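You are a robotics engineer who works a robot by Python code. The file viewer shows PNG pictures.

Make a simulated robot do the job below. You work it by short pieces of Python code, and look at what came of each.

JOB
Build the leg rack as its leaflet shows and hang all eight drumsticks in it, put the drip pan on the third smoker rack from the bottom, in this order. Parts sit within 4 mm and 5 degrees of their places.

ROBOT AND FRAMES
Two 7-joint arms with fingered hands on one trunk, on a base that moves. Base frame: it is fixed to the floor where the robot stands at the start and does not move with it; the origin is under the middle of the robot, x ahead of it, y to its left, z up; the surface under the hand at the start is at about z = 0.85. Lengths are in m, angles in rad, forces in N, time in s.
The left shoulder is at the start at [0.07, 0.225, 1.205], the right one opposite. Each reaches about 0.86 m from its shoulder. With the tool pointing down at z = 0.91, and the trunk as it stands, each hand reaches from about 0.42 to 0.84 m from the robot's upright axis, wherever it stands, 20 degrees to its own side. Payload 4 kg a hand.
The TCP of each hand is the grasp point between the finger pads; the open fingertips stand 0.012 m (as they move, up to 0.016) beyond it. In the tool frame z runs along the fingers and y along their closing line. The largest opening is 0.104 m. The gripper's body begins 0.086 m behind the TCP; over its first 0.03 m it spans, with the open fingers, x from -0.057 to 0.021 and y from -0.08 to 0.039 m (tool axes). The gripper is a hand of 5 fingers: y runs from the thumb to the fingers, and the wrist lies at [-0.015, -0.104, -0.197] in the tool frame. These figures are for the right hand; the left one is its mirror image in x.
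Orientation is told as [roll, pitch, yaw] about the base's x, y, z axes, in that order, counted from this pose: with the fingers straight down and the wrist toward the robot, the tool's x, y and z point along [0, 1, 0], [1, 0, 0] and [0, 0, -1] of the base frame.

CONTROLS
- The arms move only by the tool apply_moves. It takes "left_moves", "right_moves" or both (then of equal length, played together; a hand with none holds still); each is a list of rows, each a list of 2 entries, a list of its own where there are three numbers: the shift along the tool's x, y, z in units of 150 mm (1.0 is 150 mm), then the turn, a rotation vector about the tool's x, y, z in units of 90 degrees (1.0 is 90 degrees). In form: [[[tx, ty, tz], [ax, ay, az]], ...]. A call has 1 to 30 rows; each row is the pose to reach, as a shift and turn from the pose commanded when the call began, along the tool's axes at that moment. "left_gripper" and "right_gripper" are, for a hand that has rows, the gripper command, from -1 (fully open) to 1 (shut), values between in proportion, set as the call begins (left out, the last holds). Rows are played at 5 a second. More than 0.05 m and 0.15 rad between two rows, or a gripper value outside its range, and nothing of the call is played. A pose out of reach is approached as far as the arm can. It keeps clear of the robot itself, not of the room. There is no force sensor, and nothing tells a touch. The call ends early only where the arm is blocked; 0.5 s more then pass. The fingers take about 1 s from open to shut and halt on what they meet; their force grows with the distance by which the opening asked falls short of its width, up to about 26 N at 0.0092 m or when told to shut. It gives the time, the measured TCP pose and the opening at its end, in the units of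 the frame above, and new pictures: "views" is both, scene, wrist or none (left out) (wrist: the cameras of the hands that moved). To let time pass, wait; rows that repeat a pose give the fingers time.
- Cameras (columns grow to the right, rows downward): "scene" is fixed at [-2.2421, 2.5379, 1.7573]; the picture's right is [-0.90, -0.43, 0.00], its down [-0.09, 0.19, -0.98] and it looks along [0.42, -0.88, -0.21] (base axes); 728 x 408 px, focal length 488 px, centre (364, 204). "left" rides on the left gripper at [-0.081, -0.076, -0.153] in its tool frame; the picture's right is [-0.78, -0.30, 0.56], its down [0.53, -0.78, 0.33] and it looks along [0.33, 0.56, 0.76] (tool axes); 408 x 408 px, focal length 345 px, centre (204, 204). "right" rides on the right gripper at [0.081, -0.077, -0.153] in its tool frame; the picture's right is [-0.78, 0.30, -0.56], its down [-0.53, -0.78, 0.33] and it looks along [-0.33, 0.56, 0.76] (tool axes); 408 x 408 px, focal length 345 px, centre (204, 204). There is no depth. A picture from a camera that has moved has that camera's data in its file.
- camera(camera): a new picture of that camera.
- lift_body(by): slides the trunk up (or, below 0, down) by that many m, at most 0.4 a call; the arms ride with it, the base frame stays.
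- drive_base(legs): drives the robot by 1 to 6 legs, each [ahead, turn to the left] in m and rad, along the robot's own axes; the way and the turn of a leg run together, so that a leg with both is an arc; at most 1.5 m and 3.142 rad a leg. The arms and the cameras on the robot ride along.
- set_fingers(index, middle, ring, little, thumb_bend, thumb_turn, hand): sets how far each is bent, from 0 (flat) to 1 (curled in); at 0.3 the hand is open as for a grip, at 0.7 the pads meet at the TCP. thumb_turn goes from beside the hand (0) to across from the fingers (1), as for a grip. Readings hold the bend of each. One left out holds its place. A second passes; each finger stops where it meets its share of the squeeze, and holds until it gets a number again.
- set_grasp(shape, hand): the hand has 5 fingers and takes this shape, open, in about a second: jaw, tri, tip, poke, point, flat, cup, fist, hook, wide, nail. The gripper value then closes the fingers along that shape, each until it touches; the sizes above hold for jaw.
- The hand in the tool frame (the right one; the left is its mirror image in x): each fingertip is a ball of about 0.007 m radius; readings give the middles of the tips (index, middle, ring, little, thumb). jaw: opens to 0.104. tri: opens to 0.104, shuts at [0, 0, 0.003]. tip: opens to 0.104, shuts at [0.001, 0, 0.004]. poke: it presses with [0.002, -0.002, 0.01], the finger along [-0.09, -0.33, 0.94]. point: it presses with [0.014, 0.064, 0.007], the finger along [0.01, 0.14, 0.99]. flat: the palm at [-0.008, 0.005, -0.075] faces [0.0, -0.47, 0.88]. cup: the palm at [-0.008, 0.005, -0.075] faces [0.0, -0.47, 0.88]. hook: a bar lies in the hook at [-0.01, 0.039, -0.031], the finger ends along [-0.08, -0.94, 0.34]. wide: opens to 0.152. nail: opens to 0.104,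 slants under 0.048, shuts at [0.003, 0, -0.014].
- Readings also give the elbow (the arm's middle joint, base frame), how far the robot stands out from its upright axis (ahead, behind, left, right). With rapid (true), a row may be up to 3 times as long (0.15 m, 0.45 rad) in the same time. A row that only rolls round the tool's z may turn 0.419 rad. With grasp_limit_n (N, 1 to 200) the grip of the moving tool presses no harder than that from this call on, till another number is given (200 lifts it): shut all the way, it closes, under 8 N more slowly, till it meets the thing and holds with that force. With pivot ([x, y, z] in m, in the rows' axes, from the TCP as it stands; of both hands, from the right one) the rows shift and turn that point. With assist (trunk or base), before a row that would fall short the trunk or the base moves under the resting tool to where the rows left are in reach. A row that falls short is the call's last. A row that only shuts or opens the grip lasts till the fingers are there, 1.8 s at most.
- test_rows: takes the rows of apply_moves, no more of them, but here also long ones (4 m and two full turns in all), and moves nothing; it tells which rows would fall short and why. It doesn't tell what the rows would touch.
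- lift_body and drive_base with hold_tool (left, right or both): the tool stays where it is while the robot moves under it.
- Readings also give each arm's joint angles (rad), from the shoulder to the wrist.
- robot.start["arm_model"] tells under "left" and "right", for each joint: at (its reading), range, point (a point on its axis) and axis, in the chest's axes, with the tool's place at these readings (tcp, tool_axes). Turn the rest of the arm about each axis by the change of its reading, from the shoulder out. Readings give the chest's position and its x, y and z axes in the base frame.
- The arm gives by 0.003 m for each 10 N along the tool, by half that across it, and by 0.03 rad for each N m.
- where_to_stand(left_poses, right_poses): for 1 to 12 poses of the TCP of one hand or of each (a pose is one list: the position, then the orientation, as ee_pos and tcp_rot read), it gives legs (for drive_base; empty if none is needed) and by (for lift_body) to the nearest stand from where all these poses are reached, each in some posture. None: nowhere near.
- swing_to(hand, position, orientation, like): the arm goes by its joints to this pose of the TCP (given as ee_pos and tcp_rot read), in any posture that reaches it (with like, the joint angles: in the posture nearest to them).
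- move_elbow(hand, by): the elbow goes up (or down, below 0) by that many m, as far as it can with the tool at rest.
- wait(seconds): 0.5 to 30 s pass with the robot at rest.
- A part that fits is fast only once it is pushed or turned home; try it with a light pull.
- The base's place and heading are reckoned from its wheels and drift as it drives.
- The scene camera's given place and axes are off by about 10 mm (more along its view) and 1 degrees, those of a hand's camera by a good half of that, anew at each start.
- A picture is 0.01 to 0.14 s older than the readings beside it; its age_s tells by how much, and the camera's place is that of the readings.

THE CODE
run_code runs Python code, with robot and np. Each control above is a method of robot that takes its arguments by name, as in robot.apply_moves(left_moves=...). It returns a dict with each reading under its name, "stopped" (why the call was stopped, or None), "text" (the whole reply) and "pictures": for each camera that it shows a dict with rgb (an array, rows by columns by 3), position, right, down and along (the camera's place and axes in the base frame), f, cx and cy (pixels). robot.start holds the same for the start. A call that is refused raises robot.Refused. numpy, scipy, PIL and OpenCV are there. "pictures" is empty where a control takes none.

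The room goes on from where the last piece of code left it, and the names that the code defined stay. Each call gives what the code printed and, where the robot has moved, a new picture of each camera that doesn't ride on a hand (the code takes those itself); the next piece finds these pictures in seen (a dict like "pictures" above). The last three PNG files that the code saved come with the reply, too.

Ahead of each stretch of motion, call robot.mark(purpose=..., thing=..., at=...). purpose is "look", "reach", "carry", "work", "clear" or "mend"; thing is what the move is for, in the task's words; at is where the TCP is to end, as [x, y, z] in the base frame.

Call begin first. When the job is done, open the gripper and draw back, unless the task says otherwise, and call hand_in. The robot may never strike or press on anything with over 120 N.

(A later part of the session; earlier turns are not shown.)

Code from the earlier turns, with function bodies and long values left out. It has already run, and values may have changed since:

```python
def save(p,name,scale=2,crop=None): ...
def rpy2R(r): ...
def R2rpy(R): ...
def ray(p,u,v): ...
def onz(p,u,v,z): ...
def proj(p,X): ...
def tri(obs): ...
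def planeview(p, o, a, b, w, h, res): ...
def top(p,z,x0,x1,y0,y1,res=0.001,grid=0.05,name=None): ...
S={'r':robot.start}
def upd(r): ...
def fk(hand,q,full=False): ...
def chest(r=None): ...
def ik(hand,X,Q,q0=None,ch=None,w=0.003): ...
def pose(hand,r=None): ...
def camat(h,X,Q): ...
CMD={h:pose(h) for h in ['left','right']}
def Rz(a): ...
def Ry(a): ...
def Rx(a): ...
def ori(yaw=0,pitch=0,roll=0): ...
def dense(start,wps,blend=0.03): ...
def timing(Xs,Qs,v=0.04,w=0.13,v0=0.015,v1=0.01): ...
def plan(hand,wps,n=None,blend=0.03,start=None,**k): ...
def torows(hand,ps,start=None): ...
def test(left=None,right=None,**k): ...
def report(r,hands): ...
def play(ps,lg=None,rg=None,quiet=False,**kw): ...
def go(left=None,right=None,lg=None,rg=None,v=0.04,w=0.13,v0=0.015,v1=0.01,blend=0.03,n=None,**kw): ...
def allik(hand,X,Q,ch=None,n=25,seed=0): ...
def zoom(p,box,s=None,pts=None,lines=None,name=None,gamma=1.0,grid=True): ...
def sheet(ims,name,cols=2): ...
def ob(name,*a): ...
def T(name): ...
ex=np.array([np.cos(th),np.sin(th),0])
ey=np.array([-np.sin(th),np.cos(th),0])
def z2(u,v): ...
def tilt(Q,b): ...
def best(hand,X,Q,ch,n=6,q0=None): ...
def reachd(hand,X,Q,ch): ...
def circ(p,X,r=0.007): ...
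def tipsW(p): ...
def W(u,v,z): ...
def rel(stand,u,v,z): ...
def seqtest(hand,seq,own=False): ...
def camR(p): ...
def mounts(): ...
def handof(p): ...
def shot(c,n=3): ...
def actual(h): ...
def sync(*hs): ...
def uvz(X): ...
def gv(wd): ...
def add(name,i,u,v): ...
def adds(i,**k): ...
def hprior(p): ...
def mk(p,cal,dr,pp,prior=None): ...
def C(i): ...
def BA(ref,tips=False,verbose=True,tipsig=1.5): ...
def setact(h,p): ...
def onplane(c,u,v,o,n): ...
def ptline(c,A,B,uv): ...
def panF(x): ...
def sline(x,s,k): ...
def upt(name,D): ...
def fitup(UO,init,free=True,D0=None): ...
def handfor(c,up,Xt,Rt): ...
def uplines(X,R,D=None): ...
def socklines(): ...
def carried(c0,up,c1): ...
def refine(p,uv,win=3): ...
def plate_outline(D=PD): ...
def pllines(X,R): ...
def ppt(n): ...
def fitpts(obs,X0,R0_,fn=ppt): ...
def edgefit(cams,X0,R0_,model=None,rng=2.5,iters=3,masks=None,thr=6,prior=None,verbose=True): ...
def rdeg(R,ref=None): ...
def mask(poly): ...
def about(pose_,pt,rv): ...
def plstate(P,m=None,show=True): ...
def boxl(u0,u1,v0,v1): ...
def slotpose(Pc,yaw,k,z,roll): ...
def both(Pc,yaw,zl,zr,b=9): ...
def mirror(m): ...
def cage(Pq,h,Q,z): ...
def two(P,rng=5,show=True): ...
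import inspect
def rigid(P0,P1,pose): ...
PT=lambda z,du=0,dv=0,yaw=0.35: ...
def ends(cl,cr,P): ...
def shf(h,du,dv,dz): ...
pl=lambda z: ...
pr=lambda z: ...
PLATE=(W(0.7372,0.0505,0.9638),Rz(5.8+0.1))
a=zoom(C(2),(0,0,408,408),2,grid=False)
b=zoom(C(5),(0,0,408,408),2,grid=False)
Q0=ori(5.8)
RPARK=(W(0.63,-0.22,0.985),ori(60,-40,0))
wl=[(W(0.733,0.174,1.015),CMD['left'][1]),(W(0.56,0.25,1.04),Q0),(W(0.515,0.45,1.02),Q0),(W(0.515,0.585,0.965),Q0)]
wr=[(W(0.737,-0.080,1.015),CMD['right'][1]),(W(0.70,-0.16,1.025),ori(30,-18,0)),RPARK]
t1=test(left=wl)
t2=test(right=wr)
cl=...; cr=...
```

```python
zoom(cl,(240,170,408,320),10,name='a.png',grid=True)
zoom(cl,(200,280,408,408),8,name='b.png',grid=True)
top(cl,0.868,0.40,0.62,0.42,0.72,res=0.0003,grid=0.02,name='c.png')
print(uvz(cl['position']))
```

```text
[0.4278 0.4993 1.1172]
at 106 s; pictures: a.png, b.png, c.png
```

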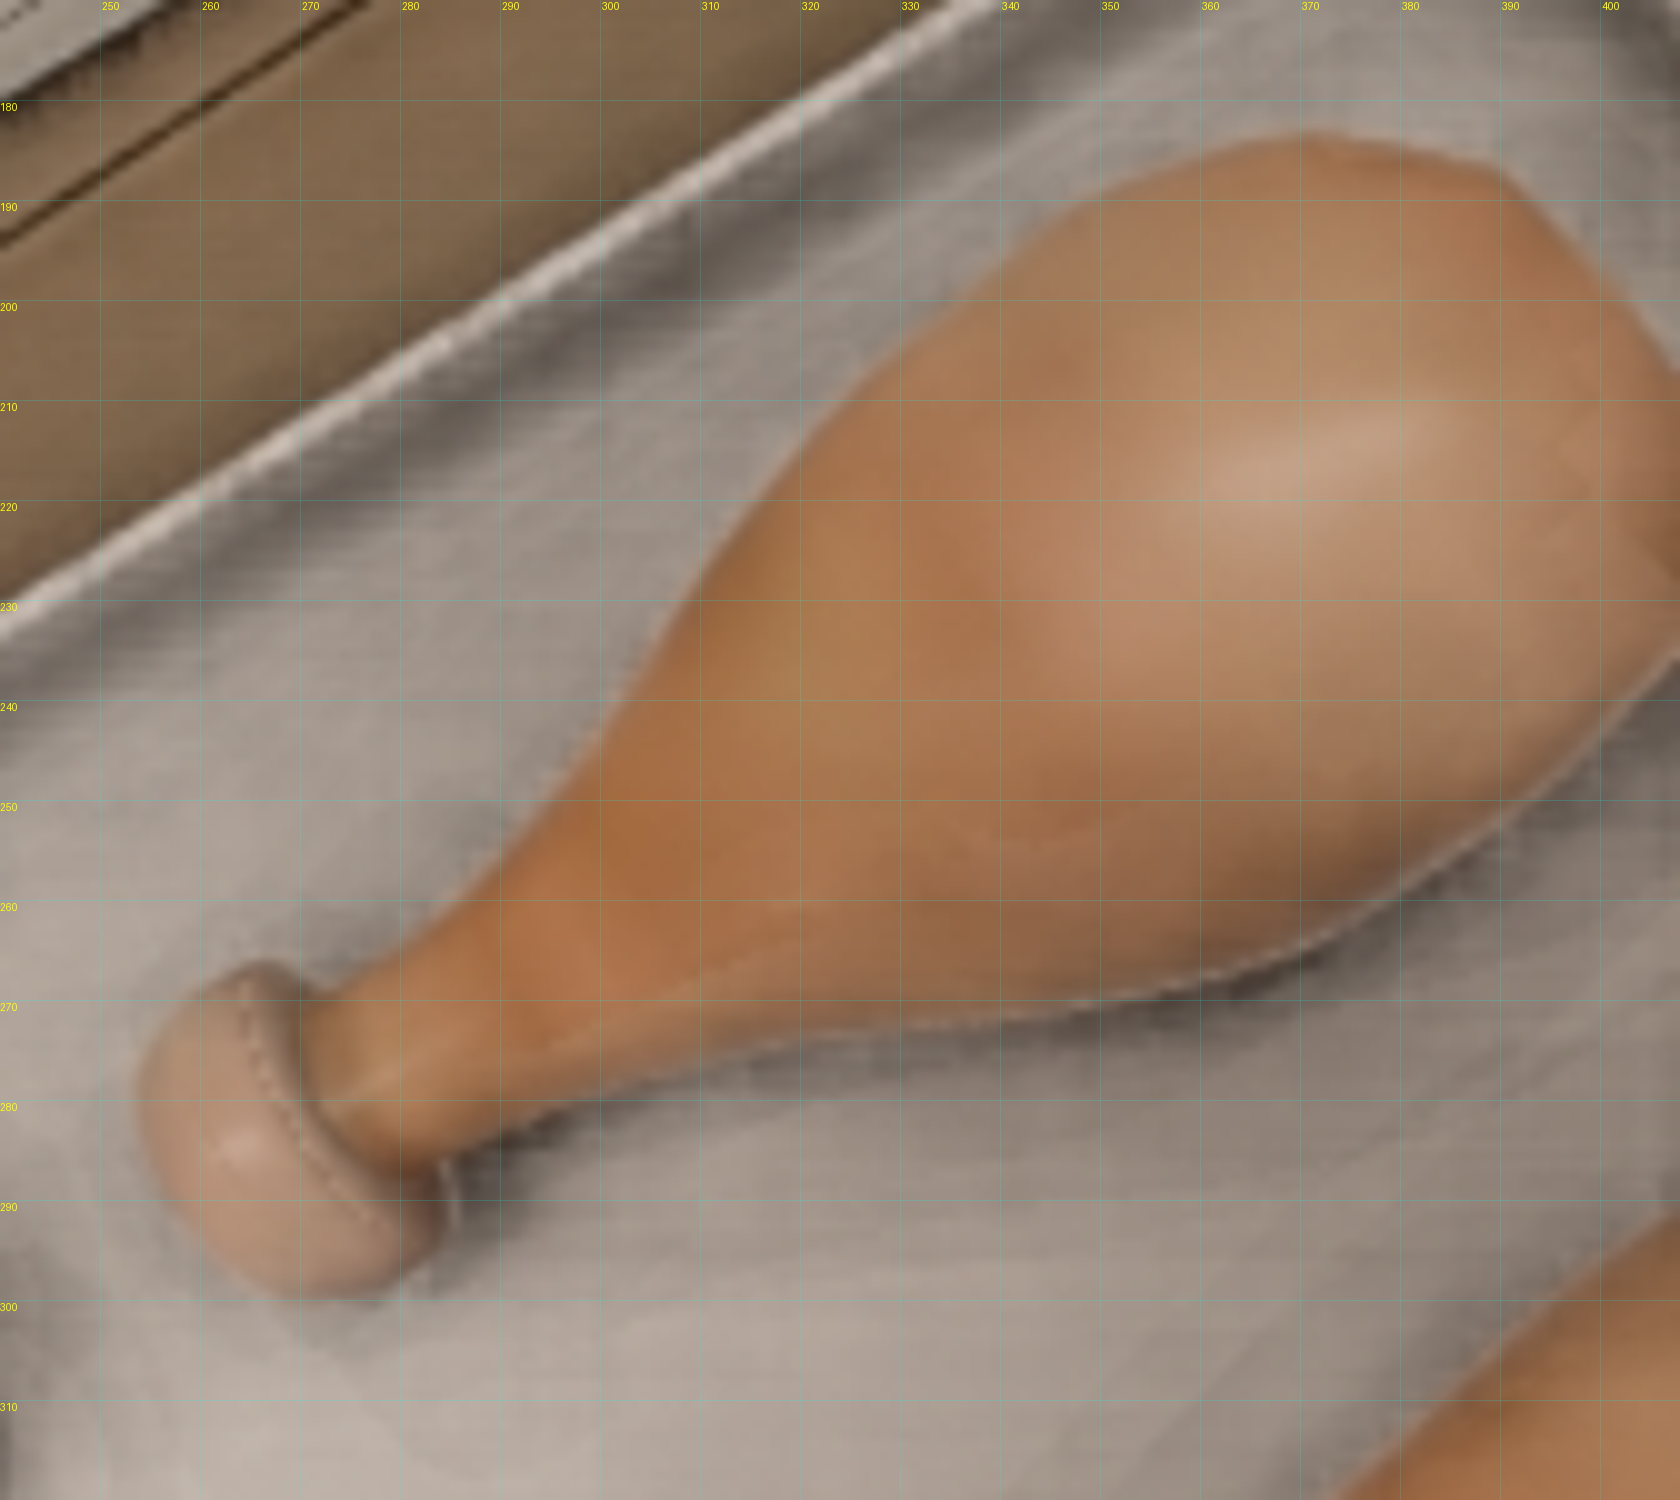

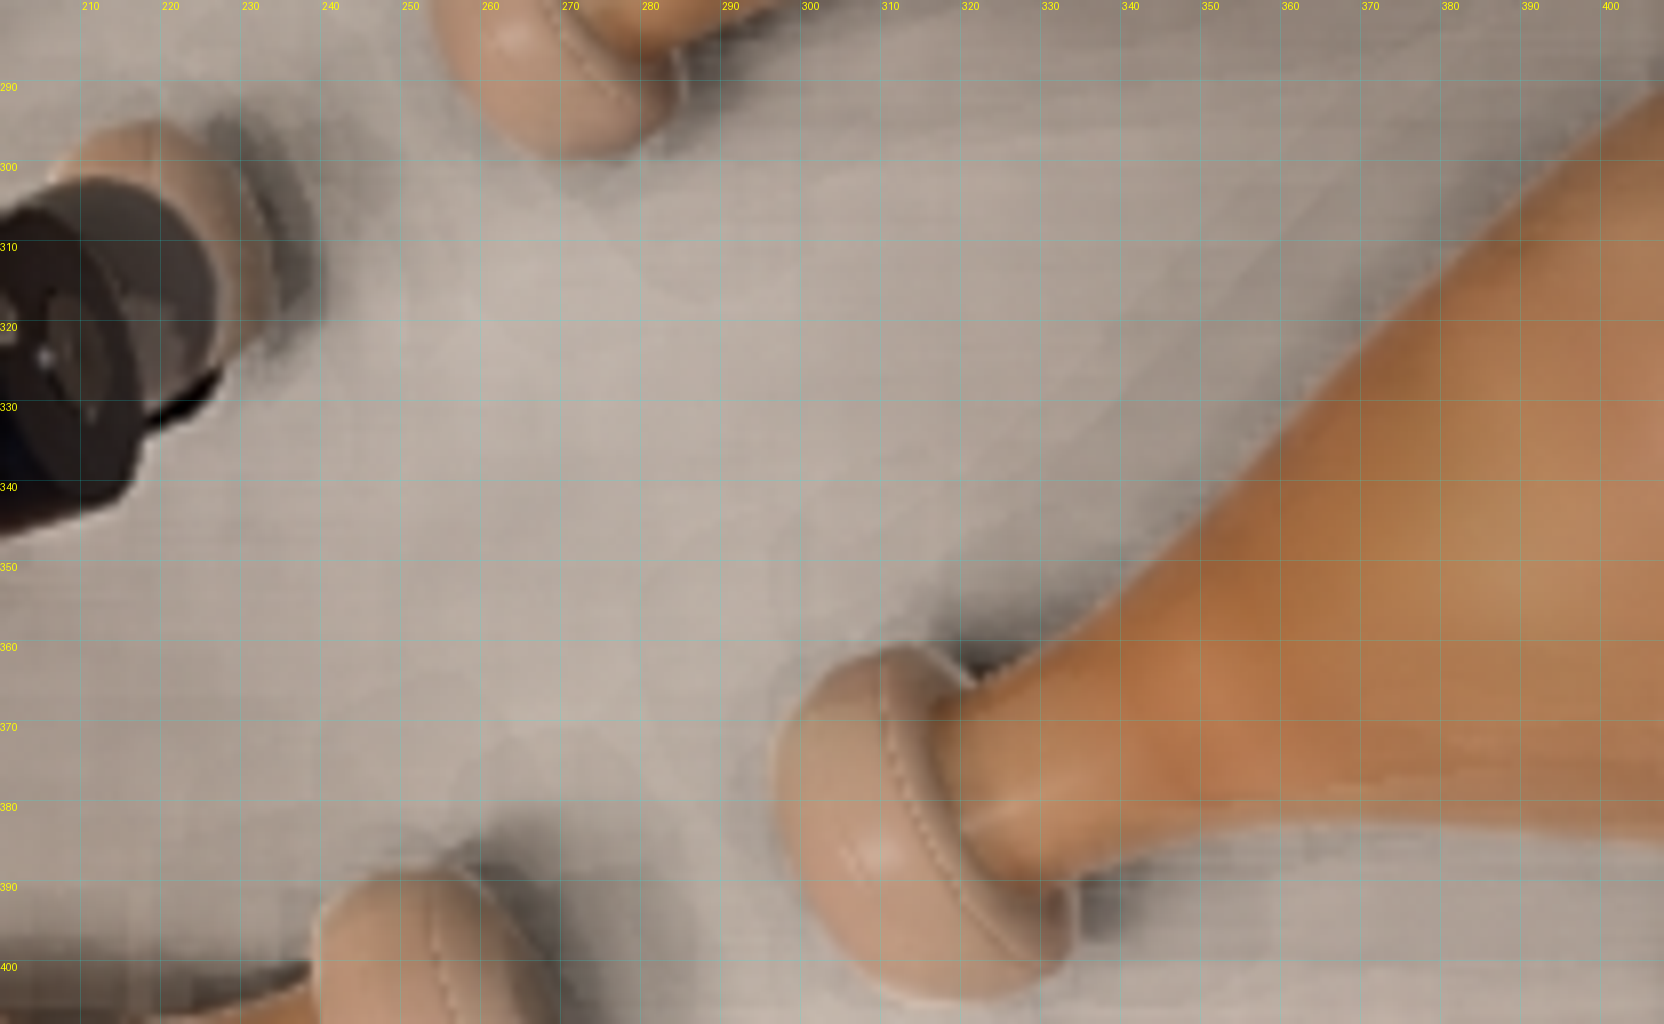

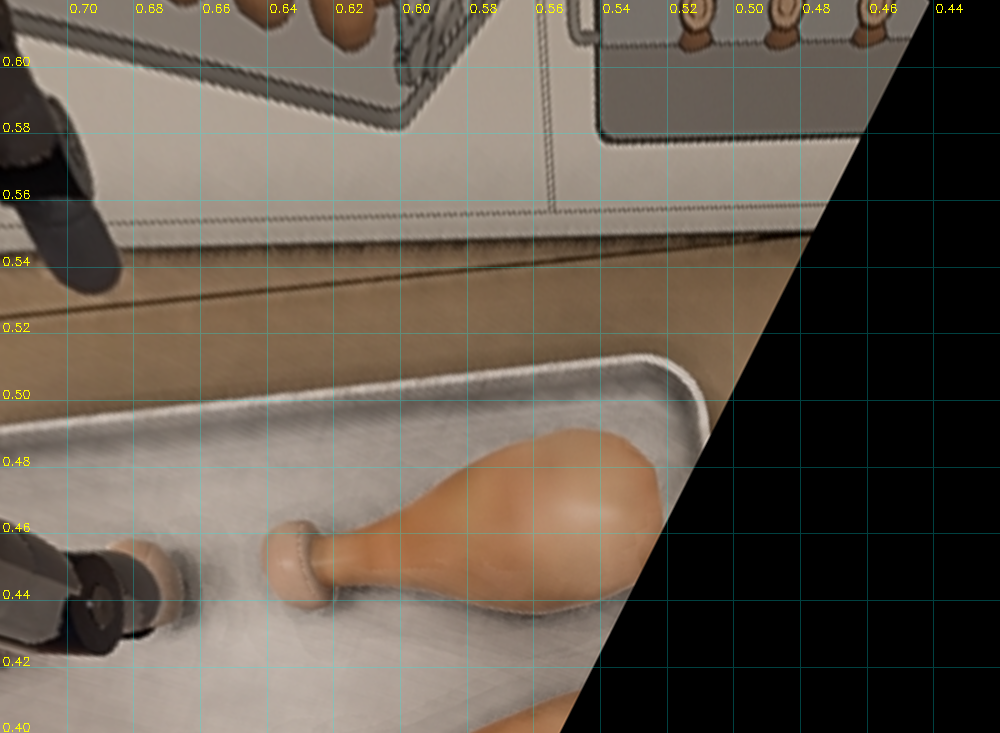

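```python
from scipy.optimize import least_squares
from scipy.interpolate import PchipInterpolator
import cv2
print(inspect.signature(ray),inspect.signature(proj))
sil=np.array([(265,962),(225,978),(185,998),(150,1040),(135,1095),(143,1155),(170,1215),(215,1268),(265,1295),(320,1302),(380,1292),(425,1265),(446,1225),(440,1175),(295,972),
(325,990),(370,968),(430,932),(490,877),(550,805),(600,735),(650,650),(700,580),(750,510),(800,445),(850,395),(900,355),(970,295),(1040,232),(1100,192),(1200,157),(1300,132),(1400,143),(1500,168),(1560,225),(1620,295),(1675,368),
(455,1153),(500,1133),(600,1095),(700,1063),(800,1038),(900,1027),(1000,1018),(1100,1000),(1200,977),(1300,947),(1400,892),(1500,822),(1600,735),(1675,655)],float)/10+[240,170]
def rays(c,px):
    px=np.atleast_2d(px)
    d=c['along'][None]+((px[:,0]-c['cx'])/c['f'])[:,None]*c['right'][None]+((px[:,1]-c['cy'])/c['f'])[:,None]*c['down'][None]
    return d/np.linalg.norm(d,axis=1)[:,None]
# profile: s=0 at the knob's underside, s<0 knob, s>0 shank
SN=np.array([0,0.006,0.012,0.02,0.03,0.042,0.055,0.068,0.08,0.09])
def profile(q):
    rk,hk,hw,rt=q[:4]; rs=q[4:14]; L,re=q[14:16]
    th=np.linspace(0,np.pi/2,10)
    kn=[(-hk,0)]+[(-hw-(hk-hw)*np.cos(t),rt+(rk-rt)*np.sin(t)) for t in th]+[(-hw*0.4,rk-0.0004),(0,rk-0.002)]
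    f=PchipInterpolator(np.r_[SN,L-0.003],np.r_[rs,re])
    ss=np.linspace(0,L-0.003,40)
    return np.array(kn+list(zip(ss,f(ss)))+[(L,0)])
def sdist(pr,P2):
    a=pr[:-1];b=pr[1:];ab=b-a
    t=np.clip(((P2[:,None]-a[None])*ab[None]).sum(-1)/((ab**2).sum(-1)[None]+1e-12),0,1)
    d=np.linalg.norm(P2[:,None]-(a[None]+t[...,None]*ab[None]),axis=-1).min(1)
    from_=np.interp(P2[:,0],pr[:,0]+np.arange(len(pr))*1e-9,pr[:,1],left=-1,right=-1)
    return np.where(P2[:,1]<from_,-d,d)
def raymiss(c,px,K,a,pr):
    d=rays(c,px);o=c['position']
    w=o-K;b=d@a
    t0=((b*(w@a))-(d@w))/(1-b*b)
    ts=t0[:,None]+np.linspace(-0.02,0.02,61)[None]
    Pp=w[None,None]+ts[...,None]*d[:,None]
    s=Pp@a;rho=np.linalg.norm(Pp-s[...,None]*a,axis=-1)
    return sdist(pr,np.c_[s.ravel(),rho.ravel()]).reshape(s.shape).min(1)
def axis(az,el): return W(np.cos(np.radians(el))*np.cos(np.radians(az)),np.cos(np.radians(el))*np.sin(np.radians(az)),np.sin(np.radians(el)))
q0=np.array([0.0125,0.012,0.003,0.004,0.007,0.0075,0.009,0.012,0.016,0.02,0.024,0.025,0.024,0.02,0.102,0.012])
def res(x,z0=0.853):
    K=W(*x[:3]);a=axis(x[3],x[4]);pr=profile(x[5:])
    low=K[2]+pr[:,0]*a[2]-pr[:,1]*np.sqrt(1-a[2]**2)
    rs=x[9:19]
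    return np.r_[raymiss(cl,sil,K,a,pr)*1000,(low[:13].min()-z0)*3000,(low[20:].min()-z0)*3000,(x[5:]-q0)*30,np.diff(rs,2)*60]
f=least_squares(res,np.r_[0.513,0.578,0.866,-90,8,q0],x_scale=np.r_[[.001]*3,1,1,[.001]*16])
print(np.round(f.x,4),np.round(f.fun[:len(sil)],1))
DQ=f.x[5:].copy();DP=profile(DQ);D1=(W(*f.x[:3]),axis(f.x[3],f.x[4]))
```

```text
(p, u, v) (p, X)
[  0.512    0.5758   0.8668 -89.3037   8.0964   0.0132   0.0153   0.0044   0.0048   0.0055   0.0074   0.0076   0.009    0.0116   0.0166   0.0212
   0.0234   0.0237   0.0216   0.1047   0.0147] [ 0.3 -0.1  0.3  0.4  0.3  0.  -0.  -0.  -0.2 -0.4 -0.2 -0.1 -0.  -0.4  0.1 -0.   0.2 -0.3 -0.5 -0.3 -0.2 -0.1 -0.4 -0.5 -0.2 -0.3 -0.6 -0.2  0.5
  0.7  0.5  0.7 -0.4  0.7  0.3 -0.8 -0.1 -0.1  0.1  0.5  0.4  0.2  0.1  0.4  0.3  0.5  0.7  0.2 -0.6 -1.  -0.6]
at 106 s; pictures: none, as the robot has not moved
```

```python
from scipy.ndimage import map_coordinates, gaussian_filter
DQ[4]=0.0071;DQ[5]=0.0072;DP=profile(DQ)
def projn(c,Pw):
    d=np.atleast_2d(Pw)-c['position'];z=d@c['along']
    return np.c_[c['cx']+c['f']*(d@c['right'])/z,c['cy']+c['f']*(d@c['down'])/z]
def dcontour(c,K,a,pr=None,step=2.0,SS=4):
    pr=DP if pr is None else pr
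    e1=np.cross(a,[0.3,0.5,0.81]);e1/=np.linalg.norm(e1);e2=np.cross(a,e1)
    ph=np.linspace(0,2*np.pi,48,endpoint=False);ring=np.cos(ph)[:,None]*e1+np.sin(ph)[:,None]*e2
    R=[projn(c,K+s*a+r*ring) for s,r in pr]
    allp=np.vstack(R);o=np.floor(allp.min(0))-3;sz=np.ceil(allp.max(0)-o)+3
    if sz.max()>1500: return np.zeros((0,2)),np.zeros((0,2))
    m=np.zeros((int(sz[1]*SS),int(sz[0]*SS)),np.uint8)
    for A,B in zip(R[:-1],R[1:]):
        h=cv2.convexHull((((np.vstack([A,B])-o)*SS-0.5)*16).astype(np.int32));cv2.fillConvexPoly(m,h,1,shift=4)
    ct=max(cv2.findContours(m,cv2.RETR_EXTERNAL,cv2.CHAIN_APPROX_NONE)[0],key=len)[:,0].astype(float)
    from scipy.ndimage import gaussian_filter1d as g1
    ct=g1(ct,3,axis=0,mode='wrap');t=np.roll(ct,-3,0)-np.roll(ct,3,0);t/=np.linalg.norm(t,axis=1)[:,None]+1e-9
    n=np.c_[-t[:,1],t[:,0]]
    if ((ct-ct.mean(0))*n).sum()<0:n=-n
    k=int(step*SS);return ((ct+0.5)/SS+o)[::k],n[::k]
def handmask(c):
    im=c['rgb'].astype(float);s=im.sum(-1)+1
    f=(im[...,0]-im[...,2])/s
    dark=(gaussian_filter(s,0.7)<260)&(gaussian_filter(f,0.7)<0.10)
    return cv2.dilate(dark.astype(np.uint8),np.ones((5,5),np.uint8))>0
def feat(c):
    im=c['rgb'].astype(float);return gaussian_filter((im[...,0]-im[...,1])/(im.sum(-1)+30),0.6)
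def dedges(c,K,a,rng,thr=0.006,hm=True):
    p,n=dcontour(c,K,a);F=feat(c);M=handmask(c)
    ts=np.arange(-rng,rng+.01,0.25);out=[]
    for pi,ni in zip(p,n):
        q=pi+ts[:,None]*ni
        if q.min()<1 or q.max()>407: continue
        v=map_coordinates(F,[q[:,1]-.5,q[:,0]-.5],order=1);g=-np.gradient(v,0.25);g=np.convolve(g,np.ones(5)/5,'same')
        j=g.argmax()
        if g[j]<thr or j in(0,len(ts)-1): continue
        if hm and M[int(q[j,1]),int(q[j,0])]: continue
        out.append(q[j])
    return np.array(out).reshape(-1,2)
def azel(a):
    b=uvz(a) if False else np.array([a@ex,a@ey,a[2]]);return np.degrees(np.arctan2(b[1],b[0])),np.degrees(np.arcsin(b[2]))
def dfit(cams,K,a,rng=(8,4,2.5),z0=None,prior=None,quiet=False):
    K=K.copy();a=a.copy()
    for g in rng:
        Es=[dedges(c,K,a,g) for c in cams]
        e1=np.cross(a,[0.3,0.5,0.81]);e1/=np.linalg.norm(e1);e2=np.cross(a,e1)
        def pose(x):
            b=a+x[3]*0.02*e1+x[4]*0.02*e2;return K+x[:3]*0.001,b/np.linalg.norm(b)
        def rs(x):
            k,b=pose(x);o=[raymiss(c,e,k,b,DP)*1000 for c,e in zip(cams,Es) if len(e)]
            if z0 is not None:
                low=k[2]+DP[:,0]*b[2]-DP[:,1]*np.sqrt(1-b[2]**2);o.append(np.array([low[:13].min()-z0,low[20:].min()-z0])*4000)
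            if prior is not None:o.append(prior(k,b))
            o.append(x*0.02)
            return np.concatenate(o)
        f=least_squares(rs,np.zeros(5),loss='soft_l1',f_scale=0.6,diff_step=None,x_scale=1.0,max_nfev=15);K,a=pose(f.x)
    if not quiet: print('drum n',[len(e) for e in Es],'med %.2f'%np.median(np.abs(f.fun[:-5])),'under',uvz(K),'pinch',uvz(K-0.0045*a),'az,el',np.round(azel(a),1))
    return K,a
def dshow(c,Ds,box,s=5,extra=None,gamma=1.0):
    im=np.array(zoom(c,box,s,grid=False,gamma=gamma,lines=extra)).copy()
    for K,a in Ds:
        p,_=dcontour(c,K,a,step=1.5)
        for q in p: cv2.circle(im,(int((q[0]-box[0])*s),int((q[1]-box[1])*s)),1,(0,255,255),-1)
    from PIL import Image
    return Image.fromarray(im)
import time;t=time.time()
D1=dfit([cl],*D1,z0=0.853);print(time.time()-t)
D2=dfit([cl],W(0.441,0.576,0.8668),axis(-89,8),z0=0.853)
sheet([dshow(cl,[D1,D2],(180,160,408,408),6)],'a.png',1)
print(S['r']['left_fingertips'])
```

```text
drum n [144] med 0.32 under [0.5121 0.5757 0.8667] pinch [0.5121 0.5802 0.8661] az,el [-89.2   8.1]
7.096596002578735
drum n [120] med 0.18 under [0.4399 0.5745 0.8668] pinch [0.4399 0.579  0.8662] az,el [-90.1   8. ]
[[0.0004, 0.0319, 0.004], [0.0091, -0.0043, -0.0471], [0.0247, -0.0071, -0.0563], [0.0366, -0.0085, -0.0624], [-0.0002, -0.0325, 0.0028]]
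at 106 s; pictures: a.png
```

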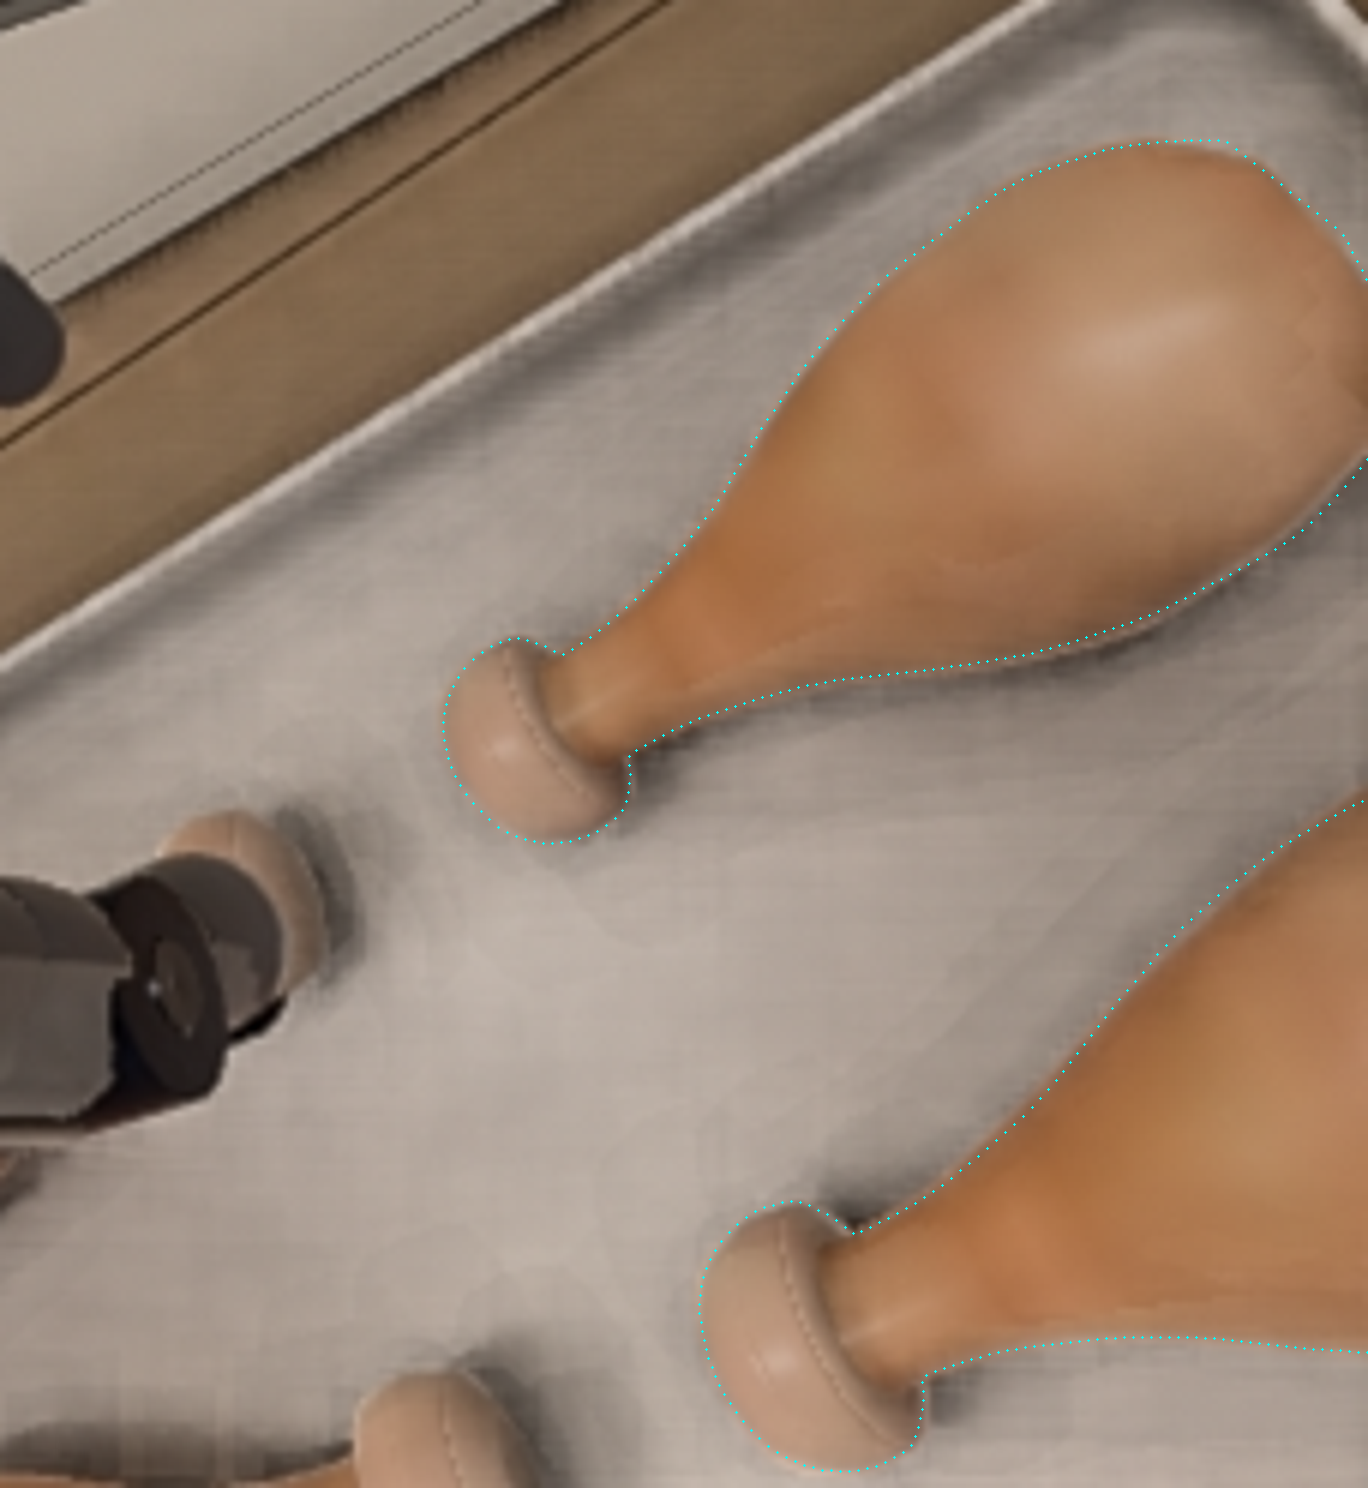

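```python
G=D1[0]-0.0045*D1[1]+W(0.0005,0,0.0035)
r=go(left=[(G+W(0.001,-0.001,0.03),Q0),(G+W(0.001,-0.001,0.001),Q0)],lg=gv(0.044),v=0.025,v1=0.005,blend=0.01)
c2=C(shot('left'))
D1b=dfit([cl,c2],*D1,rng=(5,2.5))
D1c=dfit([c2],*D1b,rng=(3,))
ft=np.array(r['left_fingertips'])[[0,4]]
print('tips',[uvz(c2['X']+c2['Q']@t) for t in ft],'hand',uvz(c2['X']))
print('pinch in tool',np.round(c2['Q'].T@(D1c[0]-0.0045*D1c[1]-c2['X']),4),ft)
sheet([dshow(c2,[D1c],(100,80,408,408),4)],'a.png',1)
```

```text
left t=107.6 [0.4491 0.6304 0.8699] err mm [-3.3  2.3 -0.7] deg [0.1 0.2 0.3] w 0.0442 q [ 1.57  1.71 -2.1   1.66  1.58 -0.41 -0.09] elb [0.08 0.58 1.22]
drum n [150, 232] med 0.35 under [0.5124 0.576  0.8667] pinch [0.5124 0.5805 0.866 ] az,el [-89.1   8.3]
drum n [231] med 0.27 under [0.5126 0.5762 0.8666] pinch [0.5125 0.5807 0.866 ] az,el [-88.6   7.6]
tips [array([0.5408, 0.5803, 0.8667]), array([0.4819, 0.5805, 0.8668])] hand [0.5117 0.5803 0.8699]
pinch in tool [0.0004 0.0008 0.0039] [[-0.0002  0.0291  0.0031]
 [ 0.0004 -0.0298  0.0032]]
at 108 s; pictures: scene, a.png
```

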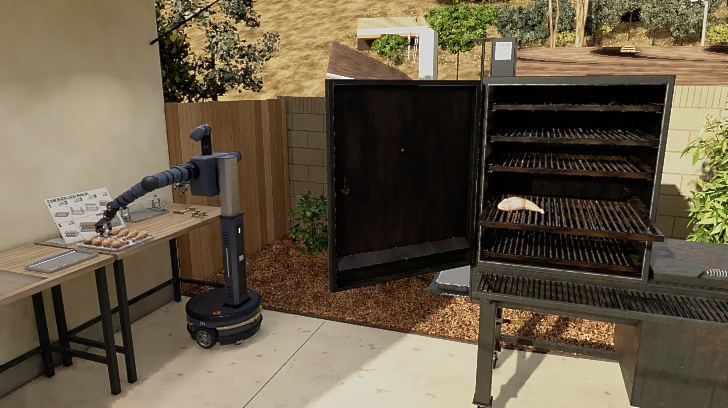

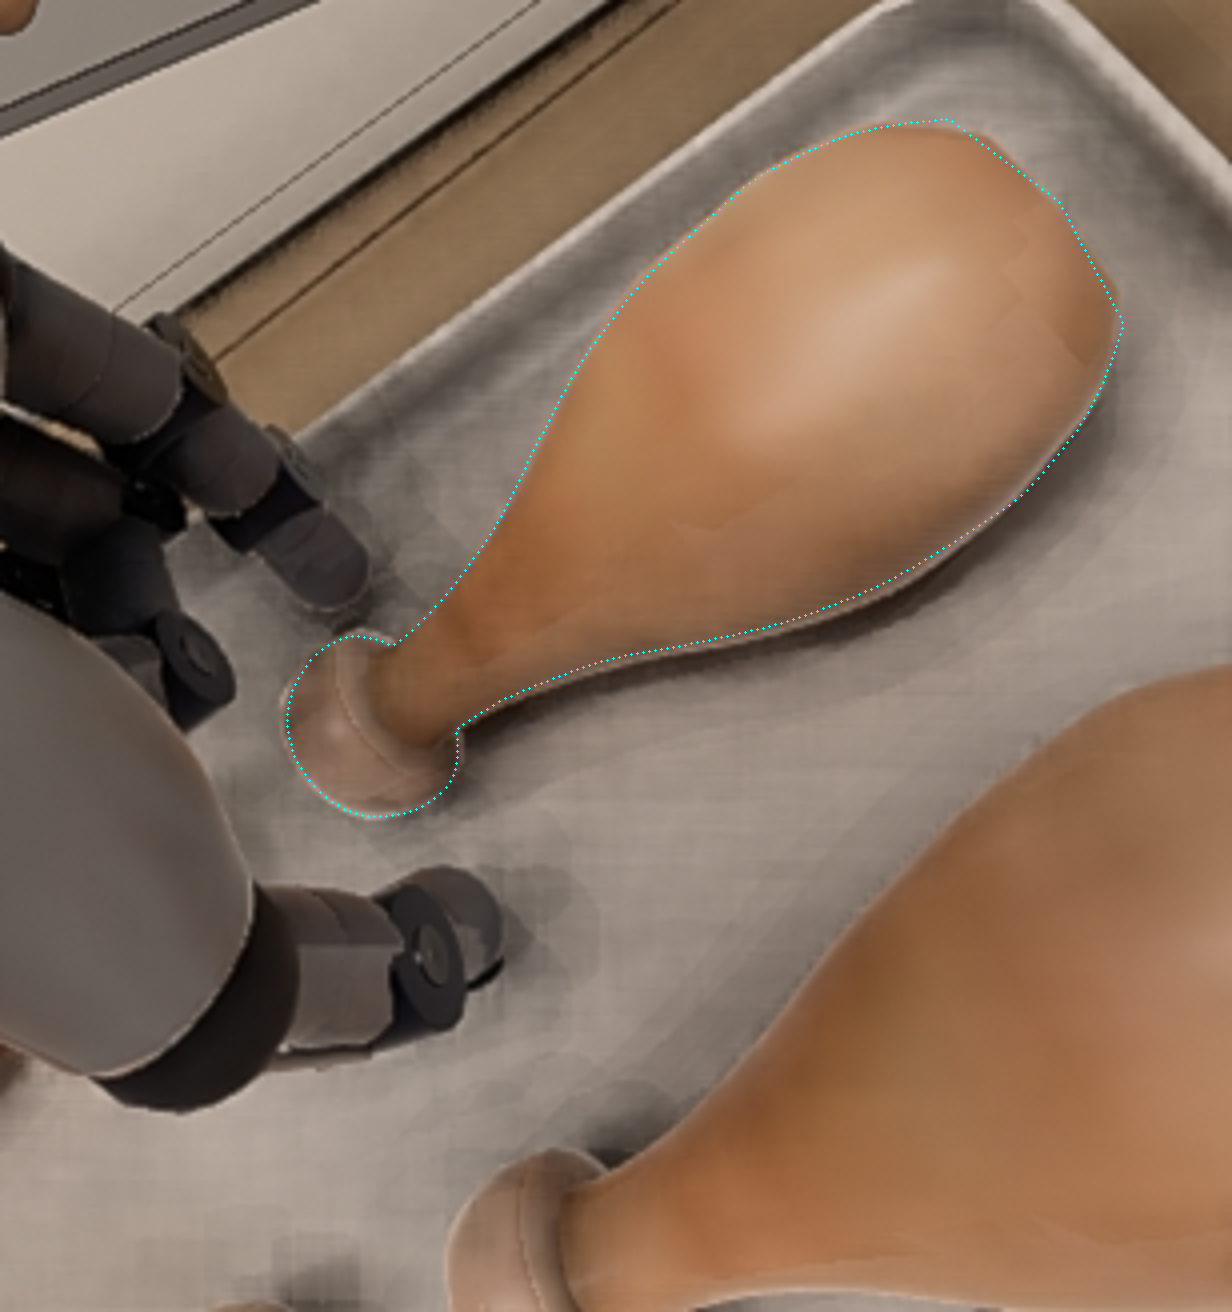

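```python
X0=CMD['left'][0].copy()
r=play({'left':[(X0+W(0.0007,0,-0.0005),Q0)]},lg=1,grasp_limit_n=8)
ft=np.array(r['left_fingertips'])[[0,4]];print(ft)
c3=C(shot('left'));D=dfit([c3],*D1c,rng=(4,2.5),z0=0.853)
print('pinch in tool',np.round(c3['Q'].T@(D[0]-0.0045*D[1]-c3['X']),4))
sheet([dshow(c3,[D],(130,180,290,340),7,gamma=0.7)],'a.png',1)
```

```text
left t=109.3 [0.4492 0.6303 0.8698] err mm [-3.9  2.1 -0.3] deg [0.2 0.2 0.3] w 0.0247 q [ 1.57  1.71 -2.1   1.66  1.57 -0.41 -0.08] elb [0.08 0.58 1.22]
[[ 0.0004  0.0207  0.004 ]
 [ 0.0001 -0.0174  0.0034]]
drum n [231] med 0.30 under [0.5143 0.5763 0.8669] pinch [0.5143 0.5808 0.8663] az,el [-90.3   7.8]
pinch in tool [0.0005 0.0025 0.0035]
at 109 s; pictures: scene, a.png
```

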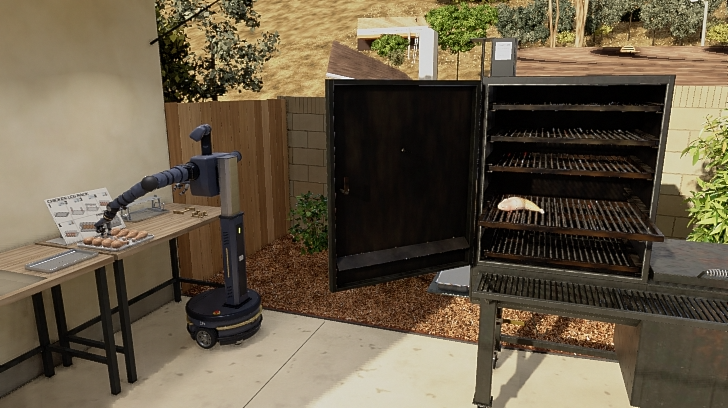

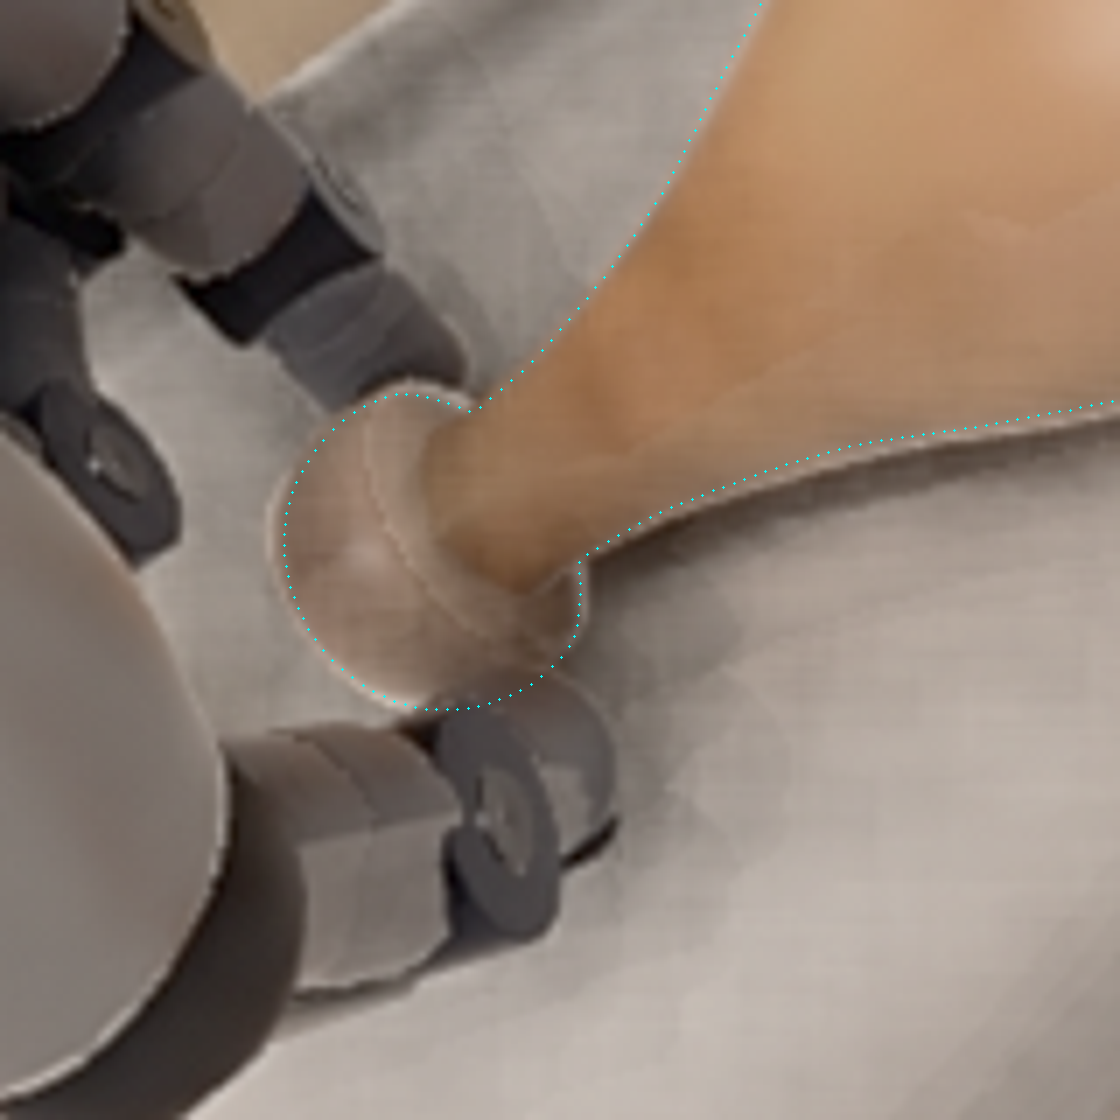

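```python
robot.mark(purpose='carry',thing='drumstick',at=[float(x) for x in W(0.767,-0.045,0.975)])
X0=CMD['left'][0].copy()
arc=[(X0+W(0,-0.001,0.012),Q0),(X0+W(0,-0.004,0.035),Q0),(X0+W(0,-0.018,0.068),Q0),(X0+W(0,-0.04,0.092),Q0)]
r=go(left=arc,v=0.016,v0=0.005,v1=0.008,blend=0.01)
ft=np.array(r['left_fingertips'])[[0,4]];print(ft)
c4=C(shot('left'))
pin=c4['X']+c4['Q']@ft.mean(0);a=axis(-90,-60)
sheet([dshow(c4,[(pin+0.0045*a,a)],(100,120,408,408),4,gamma=0.8)],'a.png',1)
```

```text
left t=111.4 [0.4555 0.5899 0.9617] err mm [-1.6  1.5 -0.4] deg [0.2 0.2 0.3] w 0.026 q [ 1.66  1.83 -1.87  1.9   1.41 -0.74  0.12] elb [0.05 0.56 1.22]
[[-0.0007  0.0185  0.0025]
 [ 0.0001 -0.0174  0.0034]]
at 111 s; pictures: scene, a.png
```

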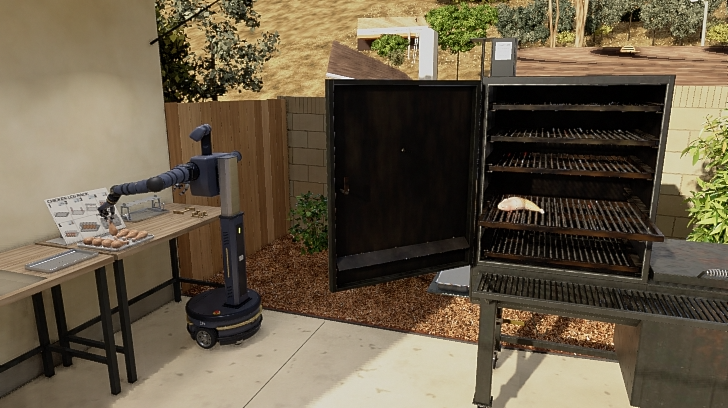

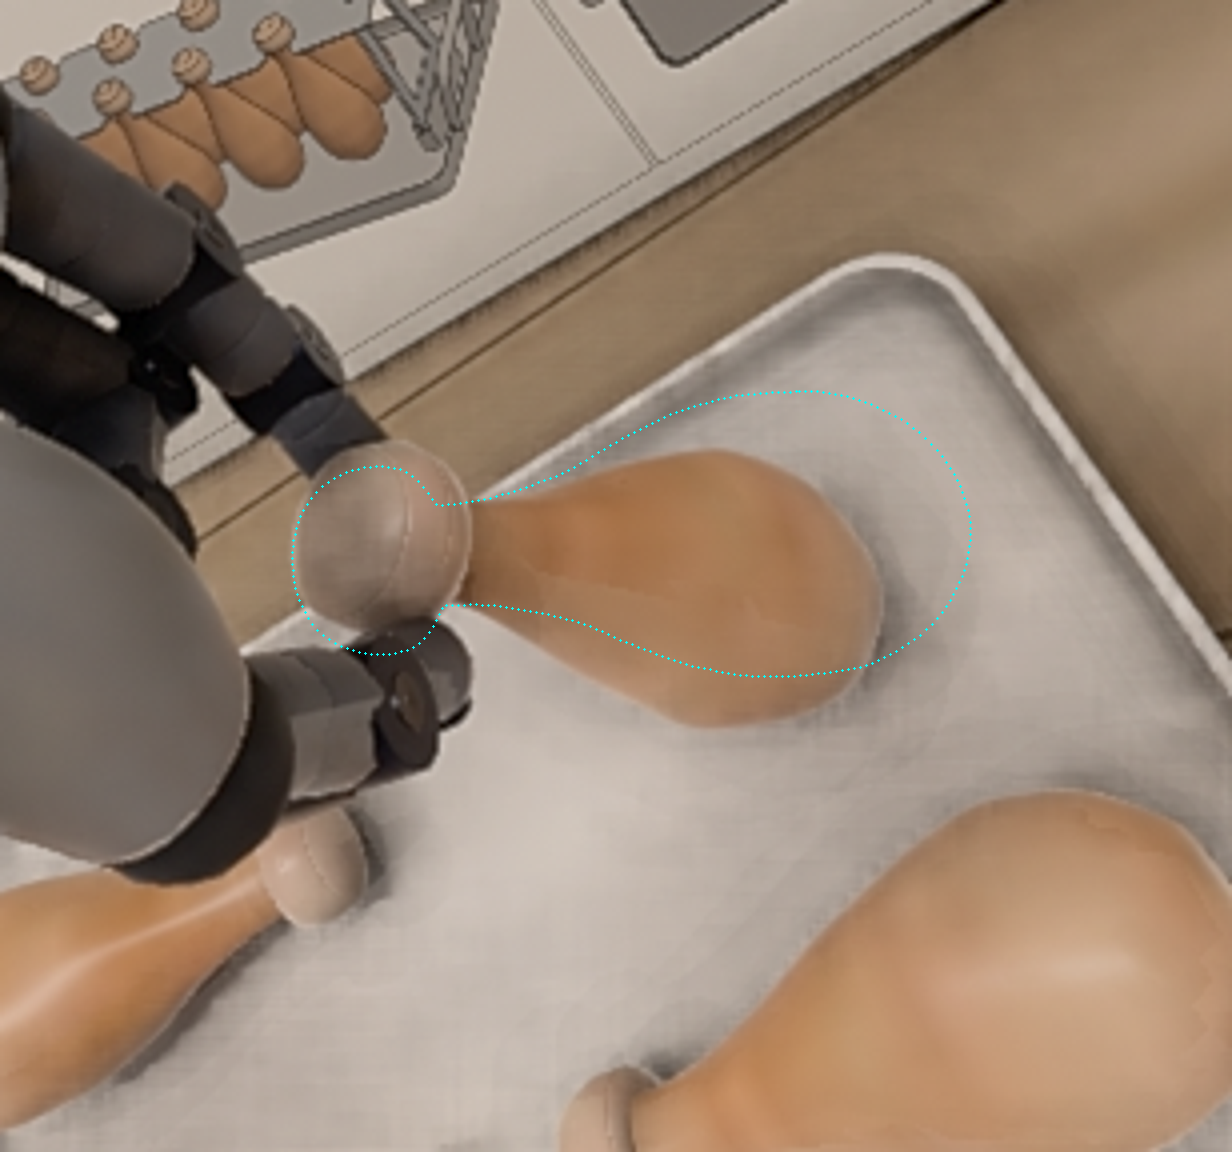

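```python
def tilted(tv,tu): 
    a=W(np.tan(np.radians(tu)),np.tan(np.radians(tv)),-1);return a/np.linalg.norm(a)
a=tilted(-22,-8)
D=dfit([c4],pin+0.009*a+W(0.002,0,0),a,rng=(10,5,2.5))
def inhand(c,D):
    ft=np.array(S['r']['left_fingertips'])[[0,4]];T=[c['X']+c['Q']@t for t in ft]
    o=[]
    for t in T:
        d=t-D[0];s=d@D[1];o.append((round(s*1000,1),round(np.linalg.norm(d-s*D[1])*1000,1)))
    mid=(T[0]+T[1])/2-D[0];lat=mid@np.cross(D[1],c['Q'][:,1])
    a=D[1];print('tips (s,rho) mm',o,'lat %.1f'%(lat*1000),'lean u,v',np.round(np.degrees([np.arctan2(a@ex,-a[2]),np.arctan2(a@ey,-a[2])]),1),'under-TCP',np.round(uvz(D[0]-c['X']),4),'low',round(float((D[0][2]+DP[:,0]*a[2]-DP[:,1]*np.sqrt(1-a[2]**2)).min()),4))
inhand(c4,D)
sheet([dshow(c4,[D],(140,190,340,330),8,gamma=0.8)],'a.png',1)
```

```text
drum n [139] med 0.42 under [0.5195 0.5414 0.9486] pinch [0.5198 0.5428 0.9528] az,el [-101.5  -71.8]
tips (s,rho) mm [(np.float64(-10.2), np.float64(12.5)), (np.float64(-7.4), np.float64(24.6))] lat 4.3 lean u,v [ -3.7 -17.9] under-TCP [ 0.0064  0.0011 -0.013 ] low 0.8474
at 111 s; pictures: a.png
```

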